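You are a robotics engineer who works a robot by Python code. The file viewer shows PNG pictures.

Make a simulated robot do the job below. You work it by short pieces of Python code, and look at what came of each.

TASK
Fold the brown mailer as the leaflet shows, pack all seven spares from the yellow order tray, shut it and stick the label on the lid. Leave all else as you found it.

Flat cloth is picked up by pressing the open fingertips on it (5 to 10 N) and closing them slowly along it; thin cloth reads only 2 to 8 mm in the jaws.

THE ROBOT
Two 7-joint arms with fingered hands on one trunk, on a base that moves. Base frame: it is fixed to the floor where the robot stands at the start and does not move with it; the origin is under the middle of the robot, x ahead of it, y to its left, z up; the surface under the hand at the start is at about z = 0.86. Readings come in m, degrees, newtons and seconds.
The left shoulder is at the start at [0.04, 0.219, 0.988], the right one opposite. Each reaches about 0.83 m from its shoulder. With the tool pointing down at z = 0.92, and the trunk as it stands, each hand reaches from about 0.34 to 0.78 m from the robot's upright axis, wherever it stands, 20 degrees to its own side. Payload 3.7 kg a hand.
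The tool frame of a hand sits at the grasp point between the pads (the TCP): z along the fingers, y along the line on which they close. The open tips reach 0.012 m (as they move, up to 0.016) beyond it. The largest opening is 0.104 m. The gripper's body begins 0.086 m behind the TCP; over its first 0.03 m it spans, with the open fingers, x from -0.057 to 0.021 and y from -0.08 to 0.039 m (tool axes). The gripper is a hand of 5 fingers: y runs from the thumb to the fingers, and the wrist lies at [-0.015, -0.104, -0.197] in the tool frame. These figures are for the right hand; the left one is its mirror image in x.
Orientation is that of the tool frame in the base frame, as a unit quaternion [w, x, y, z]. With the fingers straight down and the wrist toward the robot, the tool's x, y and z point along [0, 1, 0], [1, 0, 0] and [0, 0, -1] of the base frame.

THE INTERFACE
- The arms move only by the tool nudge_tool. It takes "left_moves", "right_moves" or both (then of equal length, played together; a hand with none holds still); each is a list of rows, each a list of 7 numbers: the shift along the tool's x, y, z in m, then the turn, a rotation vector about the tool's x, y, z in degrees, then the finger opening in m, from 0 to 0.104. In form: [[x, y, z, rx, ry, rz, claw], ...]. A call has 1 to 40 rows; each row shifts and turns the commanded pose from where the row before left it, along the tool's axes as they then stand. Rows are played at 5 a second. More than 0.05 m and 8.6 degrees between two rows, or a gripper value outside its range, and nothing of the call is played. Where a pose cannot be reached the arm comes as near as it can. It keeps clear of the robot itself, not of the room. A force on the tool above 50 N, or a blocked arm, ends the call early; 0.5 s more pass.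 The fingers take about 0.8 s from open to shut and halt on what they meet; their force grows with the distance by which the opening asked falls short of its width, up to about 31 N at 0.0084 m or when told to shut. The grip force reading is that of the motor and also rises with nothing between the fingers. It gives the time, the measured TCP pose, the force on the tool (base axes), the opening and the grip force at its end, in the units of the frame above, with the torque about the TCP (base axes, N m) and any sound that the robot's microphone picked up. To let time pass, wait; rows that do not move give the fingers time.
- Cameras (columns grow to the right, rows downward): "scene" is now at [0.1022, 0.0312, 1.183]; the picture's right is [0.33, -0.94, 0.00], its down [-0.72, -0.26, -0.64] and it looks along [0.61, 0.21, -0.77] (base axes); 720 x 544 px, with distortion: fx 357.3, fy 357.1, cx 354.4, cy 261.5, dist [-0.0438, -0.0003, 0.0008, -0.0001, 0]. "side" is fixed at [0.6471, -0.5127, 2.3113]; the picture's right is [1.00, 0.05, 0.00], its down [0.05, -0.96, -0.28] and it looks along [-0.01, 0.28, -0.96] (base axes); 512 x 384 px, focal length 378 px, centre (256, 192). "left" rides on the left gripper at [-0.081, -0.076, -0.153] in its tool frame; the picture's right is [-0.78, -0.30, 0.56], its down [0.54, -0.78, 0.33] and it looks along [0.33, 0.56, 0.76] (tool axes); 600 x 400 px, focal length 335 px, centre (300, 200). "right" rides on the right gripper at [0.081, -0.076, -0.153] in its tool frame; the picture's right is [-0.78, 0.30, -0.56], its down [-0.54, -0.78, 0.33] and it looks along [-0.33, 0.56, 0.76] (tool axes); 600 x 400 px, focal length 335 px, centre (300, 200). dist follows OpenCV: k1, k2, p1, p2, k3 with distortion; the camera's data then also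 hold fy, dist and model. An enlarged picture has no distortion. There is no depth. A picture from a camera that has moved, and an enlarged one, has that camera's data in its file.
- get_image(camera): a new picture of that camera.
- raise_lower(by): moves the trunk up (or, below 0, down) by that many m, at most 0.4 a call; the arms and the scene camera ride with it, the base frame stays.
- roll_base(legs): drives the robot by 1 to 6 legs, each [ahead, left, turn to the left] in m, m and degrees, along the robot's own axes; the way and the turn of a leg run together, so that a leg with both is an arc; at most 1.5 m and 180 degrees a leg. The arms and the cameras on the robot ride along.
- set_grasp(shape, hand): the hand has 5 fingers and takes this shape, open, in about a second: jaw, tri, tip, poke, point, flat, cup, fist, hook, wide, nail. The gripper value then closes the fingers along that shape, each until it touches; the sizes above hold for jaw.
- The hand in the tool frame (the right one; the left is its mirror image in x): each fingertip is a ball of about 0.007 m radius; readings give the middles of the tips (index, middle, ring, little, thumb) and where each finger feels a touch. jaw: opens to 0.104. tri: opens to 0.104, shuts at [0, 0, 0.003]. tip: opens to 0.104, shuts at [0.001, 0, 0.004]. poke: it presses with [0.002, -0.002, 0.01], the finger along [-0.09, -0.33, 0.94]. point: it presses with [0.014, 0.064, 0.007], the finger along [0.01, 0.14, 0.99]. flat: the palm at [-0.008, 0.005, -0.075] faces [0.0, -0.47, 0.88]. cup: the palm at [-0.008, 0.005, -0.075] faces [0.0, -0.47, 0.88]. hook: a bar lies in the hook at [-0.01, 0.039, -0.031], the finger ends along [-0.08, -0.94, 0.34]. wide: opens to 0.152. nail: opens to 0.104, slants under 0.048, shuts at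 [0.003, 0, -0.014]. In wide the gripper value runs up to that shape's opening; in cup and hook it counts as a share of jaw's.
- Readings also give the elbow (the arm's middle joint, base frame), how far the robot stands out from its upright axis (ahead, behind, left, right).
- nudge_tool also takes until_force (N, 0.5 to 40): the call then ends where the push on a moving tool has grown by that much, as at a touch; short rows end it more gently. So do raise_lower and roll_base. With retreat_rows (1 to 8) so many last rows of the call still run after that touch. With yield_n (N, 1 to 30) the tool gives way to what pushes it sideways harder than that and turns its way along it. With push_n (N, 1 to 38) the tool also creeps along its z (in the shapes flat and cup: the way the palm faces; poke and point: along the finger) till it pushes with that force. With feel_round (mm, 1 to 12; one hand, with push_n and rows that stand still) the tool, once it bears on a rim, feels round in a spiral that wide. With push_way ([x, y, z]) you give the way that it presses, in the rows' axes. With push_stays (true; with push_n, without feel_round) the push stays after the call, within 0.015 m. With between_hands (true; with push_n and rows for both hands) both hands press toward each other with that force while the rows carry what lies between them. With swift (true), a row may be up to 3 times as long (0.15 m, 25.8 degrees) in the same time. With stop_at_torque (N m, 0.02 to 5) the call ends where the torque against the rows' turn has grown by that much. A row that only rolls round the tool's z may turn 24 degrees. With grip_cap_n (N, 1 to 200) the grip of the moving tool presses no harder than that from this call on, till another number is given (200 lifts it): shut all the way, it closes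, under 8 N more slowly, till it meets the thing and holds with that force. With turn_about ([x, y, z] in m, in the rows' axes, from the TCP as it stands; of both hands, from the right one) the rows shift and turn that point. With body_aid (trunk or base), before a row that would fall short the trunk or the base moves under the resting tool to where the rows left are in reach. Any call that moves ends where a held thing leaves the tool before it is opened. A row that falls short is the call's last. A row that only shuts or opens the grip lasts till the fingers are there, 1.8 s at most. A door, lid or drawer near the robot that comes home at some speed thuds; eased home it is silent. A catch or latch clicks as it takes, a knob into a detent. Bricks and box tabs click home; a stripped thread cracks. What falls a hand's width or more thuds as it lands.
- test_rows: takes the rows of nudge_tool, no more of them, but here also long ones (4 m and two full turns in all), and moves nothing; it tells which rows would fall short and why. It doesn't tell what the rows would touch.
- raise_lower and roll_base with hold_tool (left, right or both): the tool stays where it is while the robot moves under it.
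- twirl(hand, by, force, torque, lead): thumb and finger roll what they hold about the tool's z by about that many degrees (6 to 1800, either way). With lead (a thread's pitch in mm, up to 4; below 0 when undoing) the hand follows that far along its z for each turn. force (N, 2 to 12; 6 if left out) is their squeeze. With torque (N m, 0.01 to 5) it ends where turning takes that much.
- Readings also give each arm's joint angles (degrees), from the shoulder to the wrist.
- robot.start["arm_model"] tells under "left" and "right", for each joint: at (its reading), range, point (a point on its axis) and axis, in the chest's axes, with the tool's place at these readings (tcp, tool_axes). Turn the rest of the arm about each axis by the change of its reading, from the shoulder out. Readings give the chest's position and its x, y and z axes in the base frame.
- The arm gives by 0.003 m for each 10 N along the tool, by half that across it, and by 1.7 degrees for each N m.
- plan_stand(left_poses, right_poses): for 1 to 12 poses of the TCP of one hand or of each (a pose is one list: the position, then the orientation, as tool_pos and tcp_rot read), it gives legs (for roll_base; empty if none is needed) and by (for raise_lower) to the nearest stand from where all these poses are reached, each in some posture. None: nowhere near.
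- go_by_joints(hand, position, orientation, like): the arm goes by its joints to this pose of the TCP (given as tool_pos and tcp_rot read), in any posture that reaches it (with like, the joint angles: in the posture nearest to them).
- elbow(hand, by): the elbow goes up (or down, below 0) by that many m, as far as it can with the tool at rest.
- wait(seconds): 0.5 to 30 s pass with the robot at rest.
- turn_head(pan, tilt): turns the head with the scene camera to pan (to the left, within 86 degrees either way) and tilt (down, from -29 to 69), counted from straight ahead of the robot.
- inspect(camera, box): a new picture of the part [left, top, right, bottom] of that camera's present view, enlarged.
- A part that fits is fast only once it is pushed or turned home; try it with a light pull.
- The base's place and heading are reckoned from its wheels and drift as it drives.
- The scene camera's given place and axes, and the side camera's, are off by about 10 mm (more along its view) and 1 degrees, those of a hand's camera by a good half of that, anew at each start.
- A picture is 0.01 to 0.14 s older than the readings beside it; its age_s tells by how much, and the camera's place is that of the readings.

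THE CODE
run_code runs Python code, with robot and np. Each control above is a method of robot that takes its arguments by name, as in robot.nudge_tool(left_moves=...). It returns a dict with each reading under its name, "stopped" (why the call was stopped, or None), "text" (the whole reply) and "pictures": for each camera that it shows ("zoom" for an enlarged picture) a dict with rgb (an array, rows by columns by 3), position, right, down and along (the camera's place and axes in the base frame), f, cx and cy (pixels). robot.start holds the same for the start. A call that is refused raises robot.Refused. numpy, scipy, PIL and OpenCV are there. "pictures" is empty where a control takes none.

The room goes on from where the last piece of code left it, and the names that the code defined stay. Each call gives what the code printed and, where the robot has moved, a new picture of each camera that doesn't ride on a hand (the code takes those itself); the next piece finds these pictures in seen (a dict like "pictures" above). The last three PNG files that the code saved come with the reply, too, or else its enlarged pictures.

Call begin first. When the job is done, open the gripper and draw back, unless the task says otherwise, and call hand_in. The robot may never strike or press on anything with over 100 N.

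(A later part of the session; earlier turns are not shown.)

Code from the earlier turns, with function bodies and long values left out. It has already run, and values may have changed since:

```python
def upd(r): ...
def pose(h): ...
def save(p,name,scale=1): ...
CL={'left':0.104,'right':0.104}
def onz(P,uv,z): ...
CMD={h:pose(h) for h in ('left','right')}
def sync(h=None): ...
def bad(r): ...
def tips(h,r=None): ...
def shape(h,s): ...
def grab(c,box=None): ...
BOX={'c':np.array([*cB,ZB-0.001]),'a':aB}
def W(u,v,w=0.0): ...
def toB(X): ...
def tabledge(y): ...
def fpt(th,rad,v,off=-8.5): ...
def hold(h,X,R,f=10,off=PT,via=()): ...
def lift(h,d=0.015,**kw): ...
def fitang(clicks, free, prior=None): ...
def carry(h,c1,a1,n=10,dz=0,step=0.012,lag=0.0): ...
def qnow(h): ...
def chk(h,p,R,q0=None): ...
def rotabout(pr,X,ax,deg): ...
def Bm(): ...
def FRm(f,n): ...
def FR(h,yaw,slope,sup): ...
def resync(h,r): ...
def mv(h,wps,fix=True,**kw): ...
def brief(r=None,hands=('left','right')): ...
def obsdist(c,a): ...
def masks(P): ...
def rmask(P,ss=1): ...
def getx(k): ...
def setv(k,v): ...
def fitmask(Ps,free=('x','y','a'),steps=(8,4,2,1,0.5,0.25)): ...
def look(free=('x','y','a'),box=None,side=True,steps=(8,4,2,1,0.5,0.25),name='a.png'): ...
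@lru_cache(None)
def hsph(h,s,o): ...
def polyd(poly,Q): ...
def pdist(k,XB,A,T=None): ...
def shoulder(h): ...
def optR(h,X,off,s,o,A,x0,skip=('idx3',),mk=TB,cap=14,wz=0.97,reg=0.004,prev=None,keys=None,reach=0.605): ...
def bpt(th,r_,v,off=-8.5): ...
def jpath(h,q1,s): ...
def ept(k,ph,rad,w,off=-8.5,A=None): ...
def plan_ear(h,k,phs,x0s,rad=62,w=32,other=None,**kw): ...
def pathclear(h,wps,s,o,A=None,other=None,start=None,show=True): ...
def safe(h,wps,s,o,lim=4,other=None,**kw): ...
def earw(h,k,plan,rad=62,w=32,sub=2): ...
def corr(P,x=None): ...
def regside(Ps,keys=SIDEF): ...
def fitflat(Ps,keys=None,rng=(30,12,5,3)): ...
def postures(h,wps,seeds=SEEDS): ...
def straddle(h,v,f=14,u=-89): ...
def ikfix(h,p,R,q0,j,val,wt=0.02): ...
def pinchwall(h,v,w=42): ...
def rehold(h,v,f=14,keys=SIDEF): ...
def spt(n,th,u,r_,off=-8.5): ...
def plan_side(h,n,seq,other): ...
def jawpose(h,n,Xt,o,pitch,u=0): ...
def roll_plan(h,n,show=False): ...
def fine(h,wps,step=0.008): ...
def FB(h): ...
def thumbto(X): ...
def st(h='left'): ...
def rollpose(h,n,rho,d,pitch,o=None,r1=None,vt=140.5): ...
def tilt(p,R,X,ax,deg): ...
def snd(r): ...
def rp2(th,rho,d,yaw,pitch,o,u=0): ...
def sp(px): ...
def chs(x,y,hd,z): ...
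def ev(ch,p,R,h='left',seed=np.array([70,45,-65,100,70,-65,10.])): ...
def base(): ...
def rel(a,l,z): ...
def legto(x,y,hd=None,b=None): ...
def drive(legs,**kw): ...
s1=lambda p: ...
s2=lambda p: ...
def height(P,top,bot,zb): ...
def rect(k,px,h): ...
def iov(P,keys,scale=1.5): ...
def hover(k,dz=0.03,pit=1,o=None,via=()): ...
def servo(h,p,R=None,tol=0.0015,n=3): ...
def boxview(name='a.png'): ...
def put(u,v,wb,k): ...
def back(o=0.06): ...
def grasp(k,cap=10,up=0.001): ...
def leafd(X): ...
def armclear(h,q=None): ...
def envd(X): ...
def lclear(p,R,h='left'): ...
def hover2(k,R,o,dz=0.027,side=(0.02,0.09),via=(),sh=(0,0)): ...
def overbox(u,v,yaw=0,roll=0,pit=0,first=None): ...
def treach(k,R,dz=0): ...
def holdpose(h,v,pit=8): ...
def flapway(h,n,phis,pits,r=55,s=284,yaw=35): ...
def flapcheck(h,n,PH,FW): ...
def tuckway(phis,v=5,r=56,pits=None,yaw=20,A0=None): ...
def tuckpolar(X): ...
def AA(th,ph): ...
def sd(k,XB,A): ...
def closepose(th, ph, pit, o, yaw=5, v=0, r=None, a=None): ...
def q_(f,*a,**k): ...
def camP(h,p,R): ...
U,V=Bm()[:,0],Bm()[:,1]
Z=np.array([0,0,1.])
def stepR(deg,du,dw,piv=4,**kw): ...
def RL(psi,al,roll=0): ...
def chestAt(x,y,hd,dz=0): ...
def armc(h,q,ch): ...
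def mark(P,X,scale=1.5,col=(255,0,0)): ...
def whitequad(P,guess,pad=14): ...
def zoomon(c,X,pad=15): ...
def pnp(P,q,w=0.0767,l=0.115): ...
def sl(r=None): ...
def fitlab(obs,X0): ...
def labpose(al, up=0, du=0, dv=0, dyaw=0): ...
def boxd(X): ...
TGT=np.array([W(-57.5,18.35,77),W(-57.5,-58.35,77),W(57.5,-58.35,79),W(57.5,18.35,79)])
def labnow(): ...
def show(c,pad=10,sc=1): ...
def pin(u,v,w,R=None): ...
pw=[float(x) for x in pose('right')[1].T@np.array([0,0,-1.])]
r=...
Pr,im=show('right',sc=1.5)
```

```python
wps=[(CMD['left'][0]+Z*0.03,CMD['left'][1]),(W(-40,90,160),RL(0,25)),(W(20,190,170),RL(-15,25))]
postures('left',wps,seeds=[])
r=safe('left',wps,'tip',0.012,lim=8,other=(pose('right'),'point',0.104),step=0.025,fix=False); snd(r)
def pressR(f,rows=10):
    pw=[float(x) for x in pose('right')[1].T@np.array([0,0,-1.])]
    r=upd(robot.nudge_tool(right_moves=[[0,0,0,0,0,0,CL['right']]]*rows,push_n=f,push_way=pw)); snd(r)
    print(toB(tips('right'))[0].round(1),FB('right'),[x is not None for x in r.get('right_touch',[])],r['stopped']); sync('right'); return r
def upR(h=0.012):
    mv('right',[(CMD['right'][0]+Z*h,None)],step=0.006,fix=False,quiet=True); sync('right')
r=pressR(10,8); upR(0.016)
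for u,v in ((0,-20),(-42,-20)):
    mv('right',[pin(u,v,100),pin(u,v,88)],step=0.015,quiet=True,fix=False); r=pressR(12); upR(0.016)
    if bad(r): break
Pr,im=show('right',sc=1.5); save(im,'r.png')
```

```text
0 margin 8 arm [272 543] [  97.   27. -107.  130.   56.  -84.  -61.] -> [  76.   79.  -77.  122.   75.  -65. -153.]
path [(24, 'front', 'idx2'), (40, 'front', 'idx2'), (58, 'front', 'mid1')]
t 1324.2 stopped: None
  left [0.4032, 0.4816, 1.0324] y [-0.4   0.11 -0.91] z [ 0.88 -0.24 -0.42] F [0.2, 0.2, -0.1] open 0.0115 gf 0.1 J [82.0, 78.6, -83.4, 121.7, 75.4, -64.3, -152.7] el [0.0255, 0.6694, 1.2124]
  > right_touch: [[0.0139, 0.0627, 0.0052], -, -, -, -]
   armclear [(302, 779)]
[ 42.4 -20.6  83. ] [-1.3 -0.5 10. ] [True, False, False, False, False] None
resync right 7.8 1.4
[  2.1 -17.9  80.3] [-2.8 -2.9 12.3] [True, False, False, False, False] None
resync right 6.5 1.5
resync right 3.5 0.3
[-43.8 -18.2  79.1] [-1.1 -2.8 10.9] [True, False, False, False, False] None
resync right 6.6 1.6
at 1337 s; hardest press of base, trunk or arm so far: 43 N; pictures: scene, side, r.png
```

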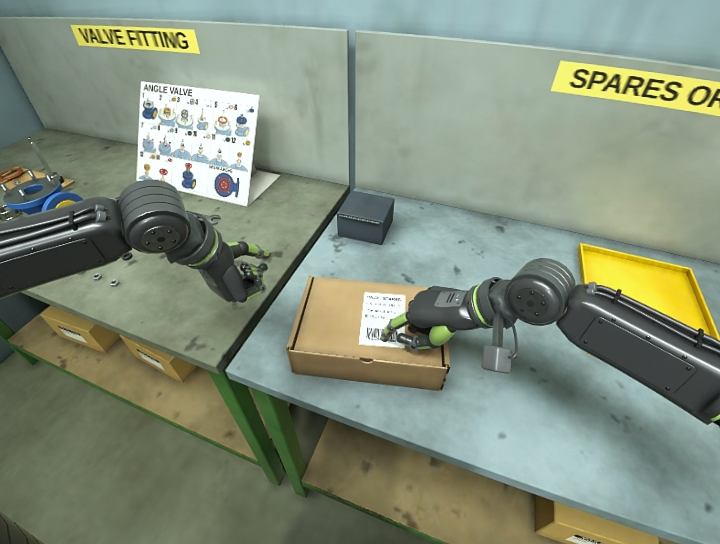

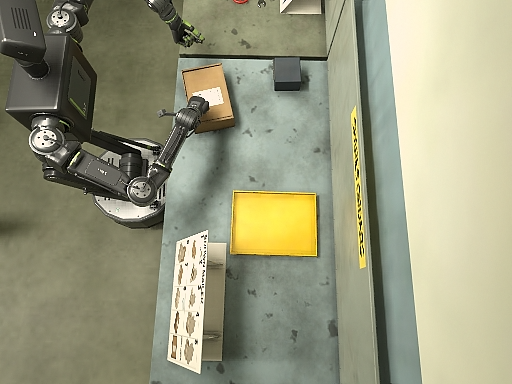

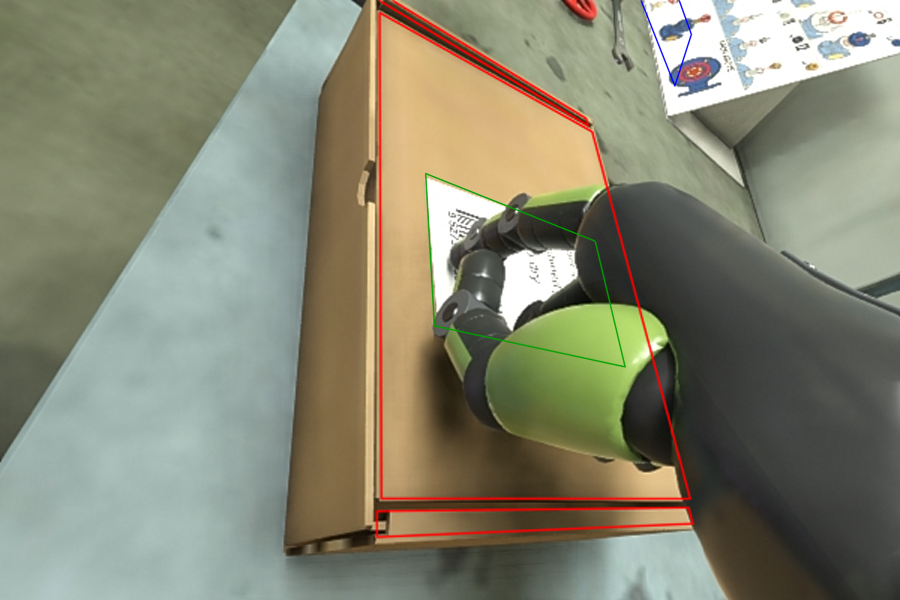

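```python
for u,v in ((-44,5),(0,5),(44,5),(44,-46),(0,-46),(-44,-46)):
    mv('right',[pin(u,v,100),pin(u,v,88)],step=0.015,quiet=True,fix=False); r=pressR(11); upR(0.018)
    if bad(r): break
mv('right',[pin(-10,-110,150)],step=0.025,quiet=True)
Pr,im=show('right',sc=1.5); save(im,'r.png'); Pc,im=show('scene'); save(im,'a.png')
```

```text
[-42.8   6.7  79.7] [-1.6 -2.9 10.1] [True, False, False, False, False] None
resync right 6.4 1.7
[ 0.9  6.8 80.8] [-0.5 -2.5 10.2] [True, False, False, False, False] None
resync right 6.0 1.5
[45.6  6.7 81.7] [-1.2 -2.  11.6] [True, False, False, False, False] None
resync right 7.9 1.4
[ 44.8 -44.9  80.6] [-1.6 -2.2 11.3] [True, False, False, False, False] None
resync right 6.0 1.6
[  1.9 -47.5  80.5] [-0.9 -4.  11. ] [True, False, False, False, False] None
resync right 6.3 1.6
[-43.6 -43.7  79. ] [-0.6 -2.4 11. ] [True, False, False, False, False] None
resync right 7.4 1.5
at 1367 s; hardest press of base, trunk or arm so far: 43 N; pictures: scene, side, r.png, a.png
```

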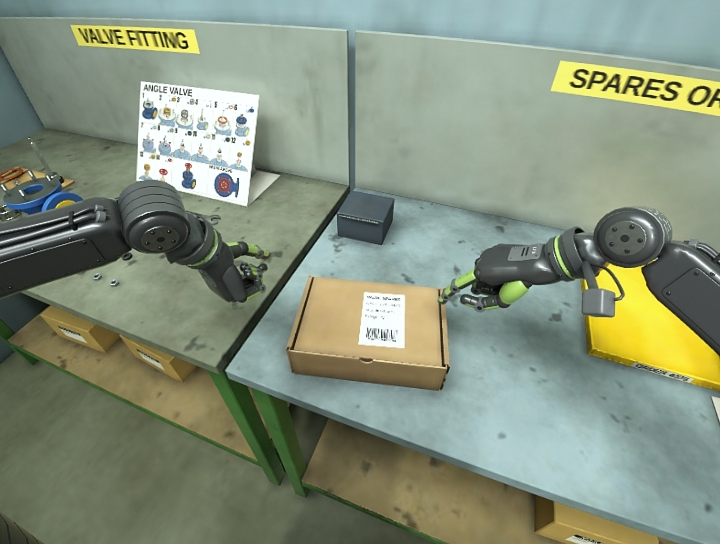

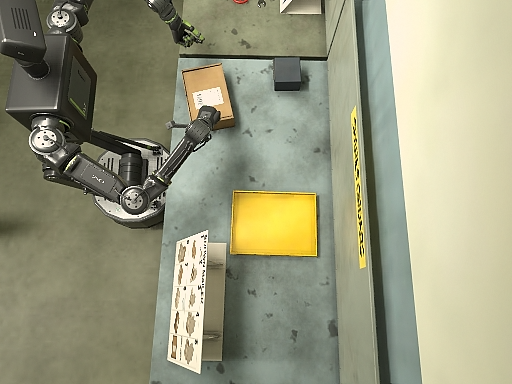

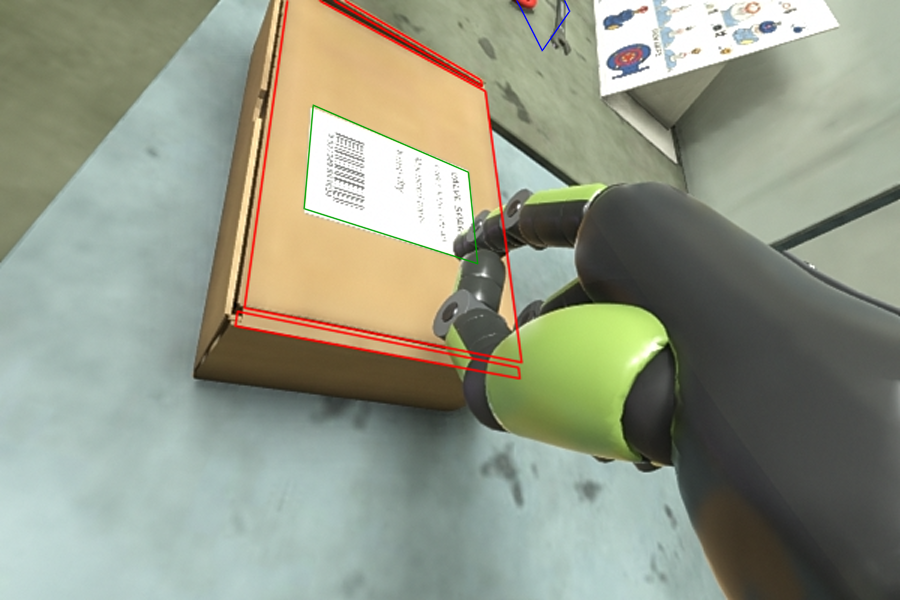

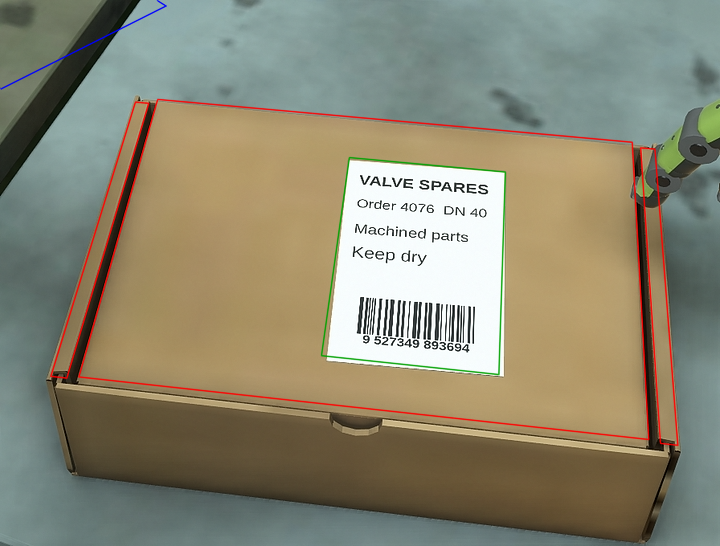

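```python
bx=[280,265,460,400]
Pb0=grab('scene',bx); q0=whitequad(Pb0,TGT,20); print(toB(onz(Pb0,q0,BOX['c'][2]+0.078)).round(1))
mv('right',[pin(-35,-44,105),pin(-35,-44,88)],step=0.02,quiet=True,fix=False); r=pressR(4,8)
Rn=pose('right')[1]; d=Rn.T@(V*0.004); pw=[float(x) for x in Rn.T@np.array([0,0,-1.])]
r=upd(robot.nudge_tool(right_moves=[[*map(float,d),0,0,0,CL['right']]]*8,push_n=4,push_way=pw)); snd(r); print(toB(tips('right'))[0].round(1),FB('right')); sync('right')
upR(0.018); mv('right',[pin(-10,-150,170)],step=0.025,quiet=True)
Pb1=grab('scene',bx); q1=whitequad(Pb1,TGT,20); print(toB(onz(Pb1,q1,BOX['c'][2]+0.078)).round(1)); save(Pb0,'a.png'); save(Pb1,'b.png')
```

```text
[[-60.2  15.5  78. ]
 [-58.6 -60.   78. ]
 [ 57.8 -57.9  78. ]
 [ 56.2  18.1  78. ]]
resync right 3.0 0.4
[-35.8 -43.7  81.4] [ 0.2 -1.6  2.1] [True, False, False, False, False] None
[-35.5 -11.   80.1] [ 0.  -2.   4.2]
[[-60.3  15.6  78. ]
 [-58.6 -60.   78. ]
 [ 57.7 -57.9  78. ]
 [ 56.1  18.2  78. ]]
at 1376 s; hardest press of base, trunk or arm so far: 43 N; pictures: scene, side, a.png, b.png
```

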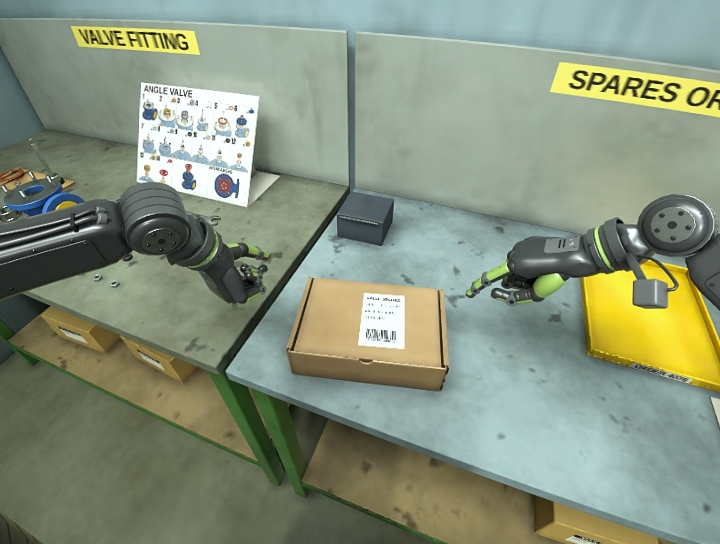

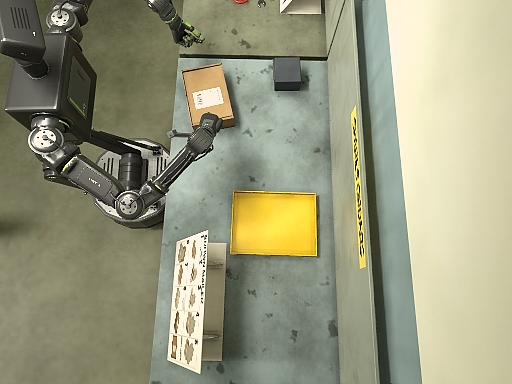

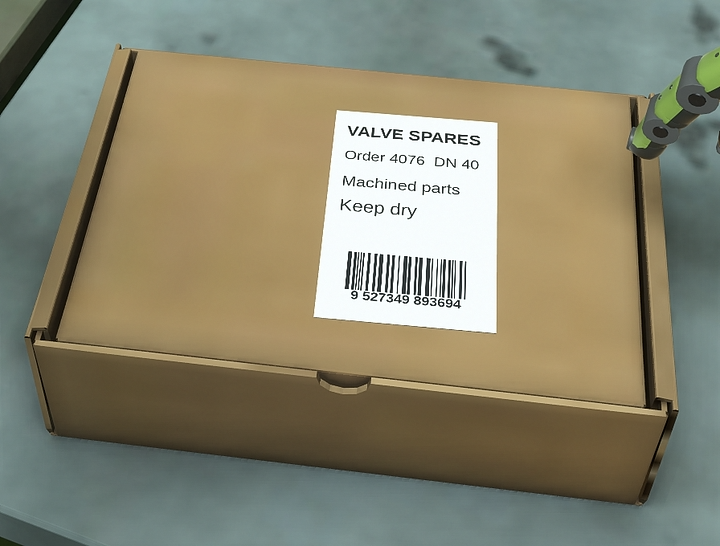

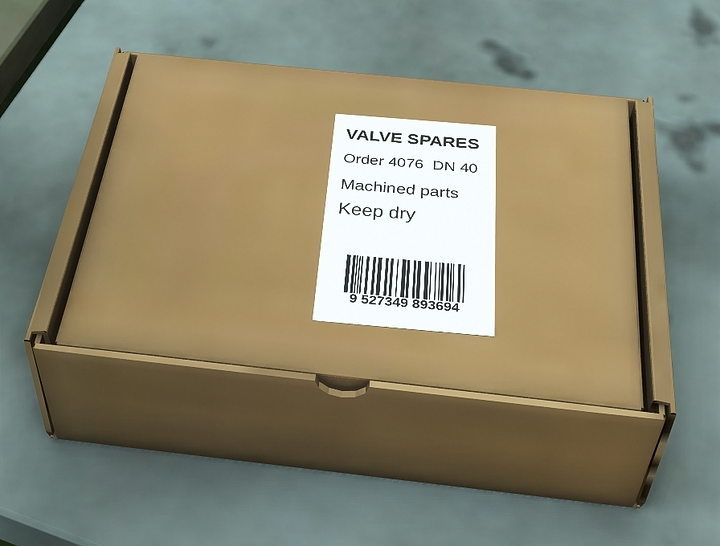

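```python
sync()
mv('left',[(CMD['left'][0]+Z*0.07+np.array([0.02,0.02,0]),None)],quiet=True)
mv('right',[(CMD['right'][0]+Z*0.07+np.array([0,-0.04,0]),None)],quiet=True)
shape('left','jaw'); shape('right','jaw'); sync()
drive([[-0.22,0,0]])
r=upd(robot.wait(seconds=15)); snd(r); brief()
upd(robot.turn_head(pan=10,tilt=35))
a=np.array(robot.start['pictures']['side']['rgb']); b=grab('side')['rgb']
save(np.concatenate([a,b],axis=1),'cmp.png',1.6)
BX=np.array([W(u,v,w) for u,v in ((-88,134),(-88,-134),(88,-134),(88,134)) for w in (0,78)])
save(zoomon('scene',BX,10),'a.png'); save(zoomon('side',BX,6),'b.png',1.3)
```

```text
base [-0.2748  0.1275  3.3   ] None 43 N
t 1396.7 stopped: None
  left [0.205, 0.4863, 1.1029] y [-0.41  0.11 -0.91] z [ 0.87 -0.24 -0.42] F [0.3, -0.3, -0.6] open 0.1034 gf 0.1 J [88.4, 76.6, -77.0, 114.9, 84.8, -74.0, -159.5] el [-0.1784, 0.6576, 1.2265]
  right [0.2472, 0.0265, 1.0999] y [0.12 0.99 0.09] z [ 0.01  0.09 -1.  ] F [0.3, 0.5, 1.0] open 0.0988 gf 0.1 J [78.0, 41.0, -59.0, 85.7, 104.4, -78.1, -37.3] el [0.0309, -0.2703, 1.1828]
   armclear [(417, 882), (332, 317)]
at 1398 s; hardest press of base, trunk or arm so far: 43 N; pictures: scene, side, cmp.png, a.png, b.png
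```

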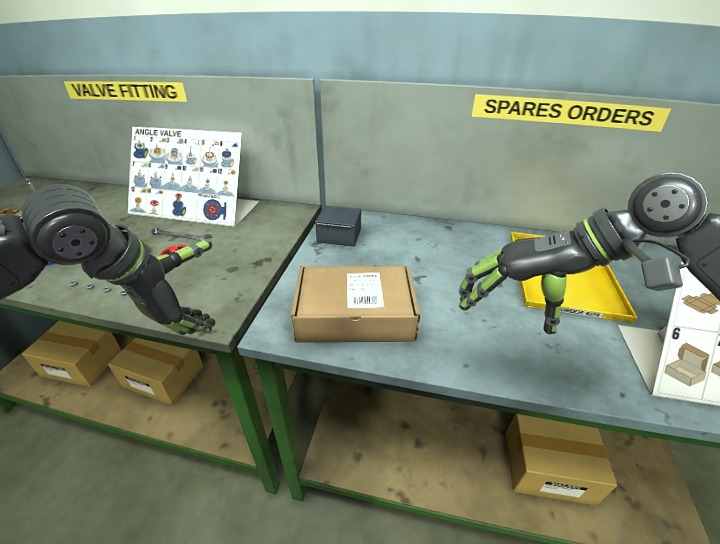

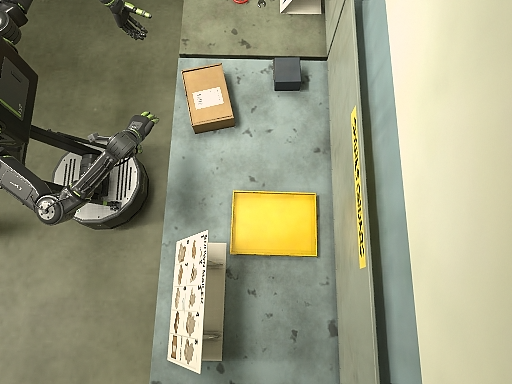

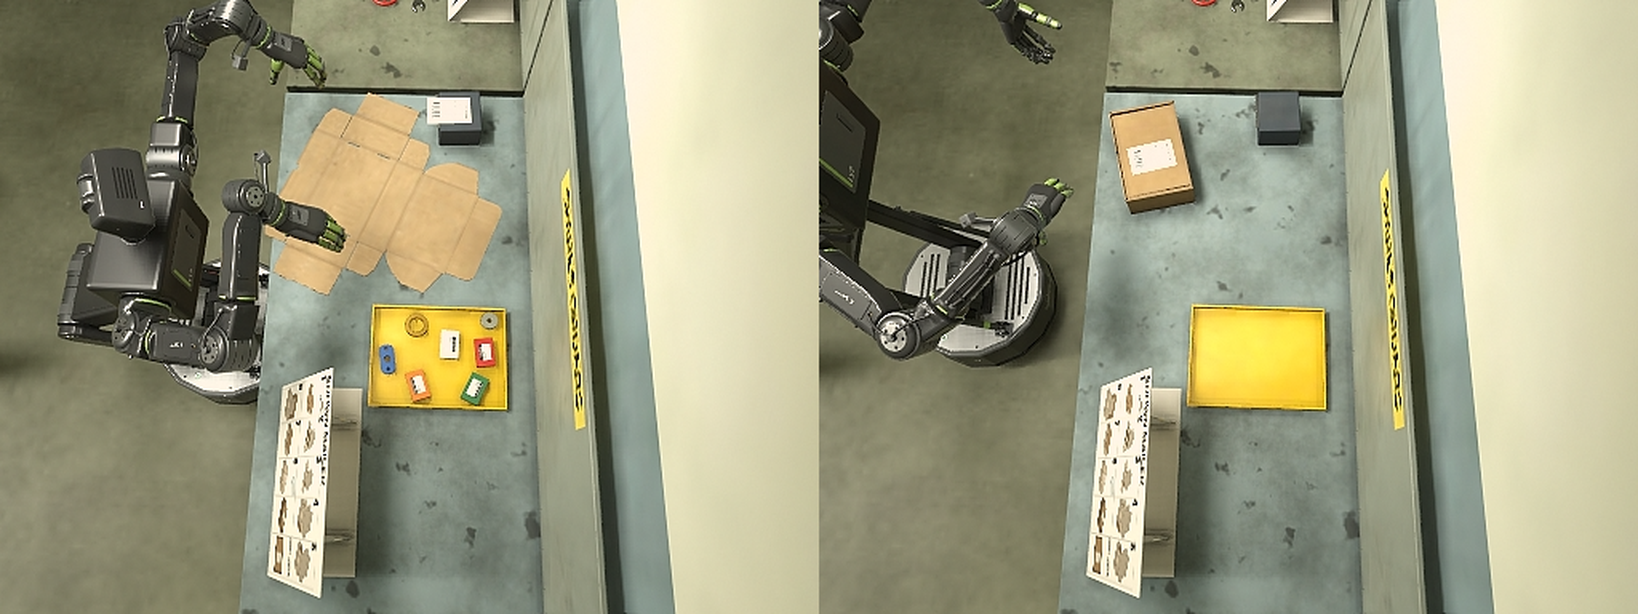

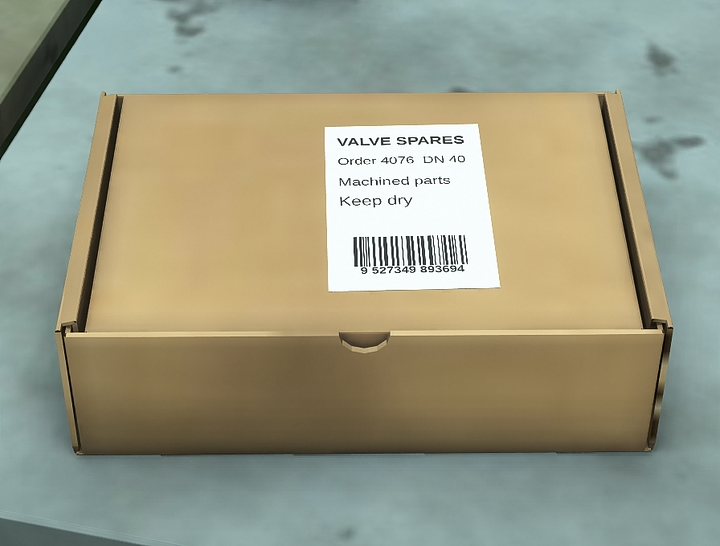

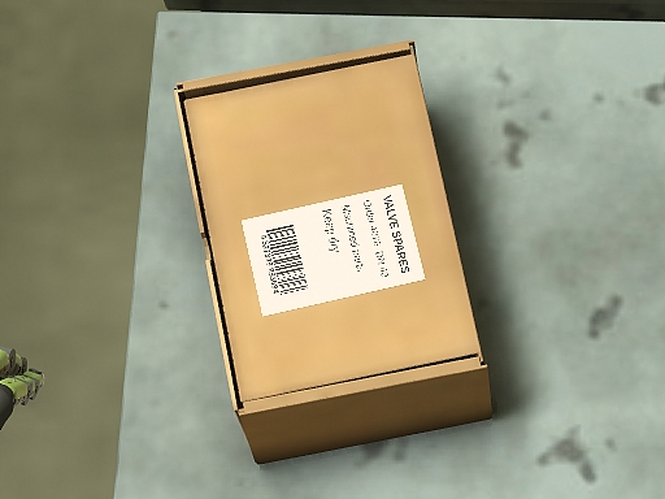

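Request:
hand_in()

```text
Handed in.
```

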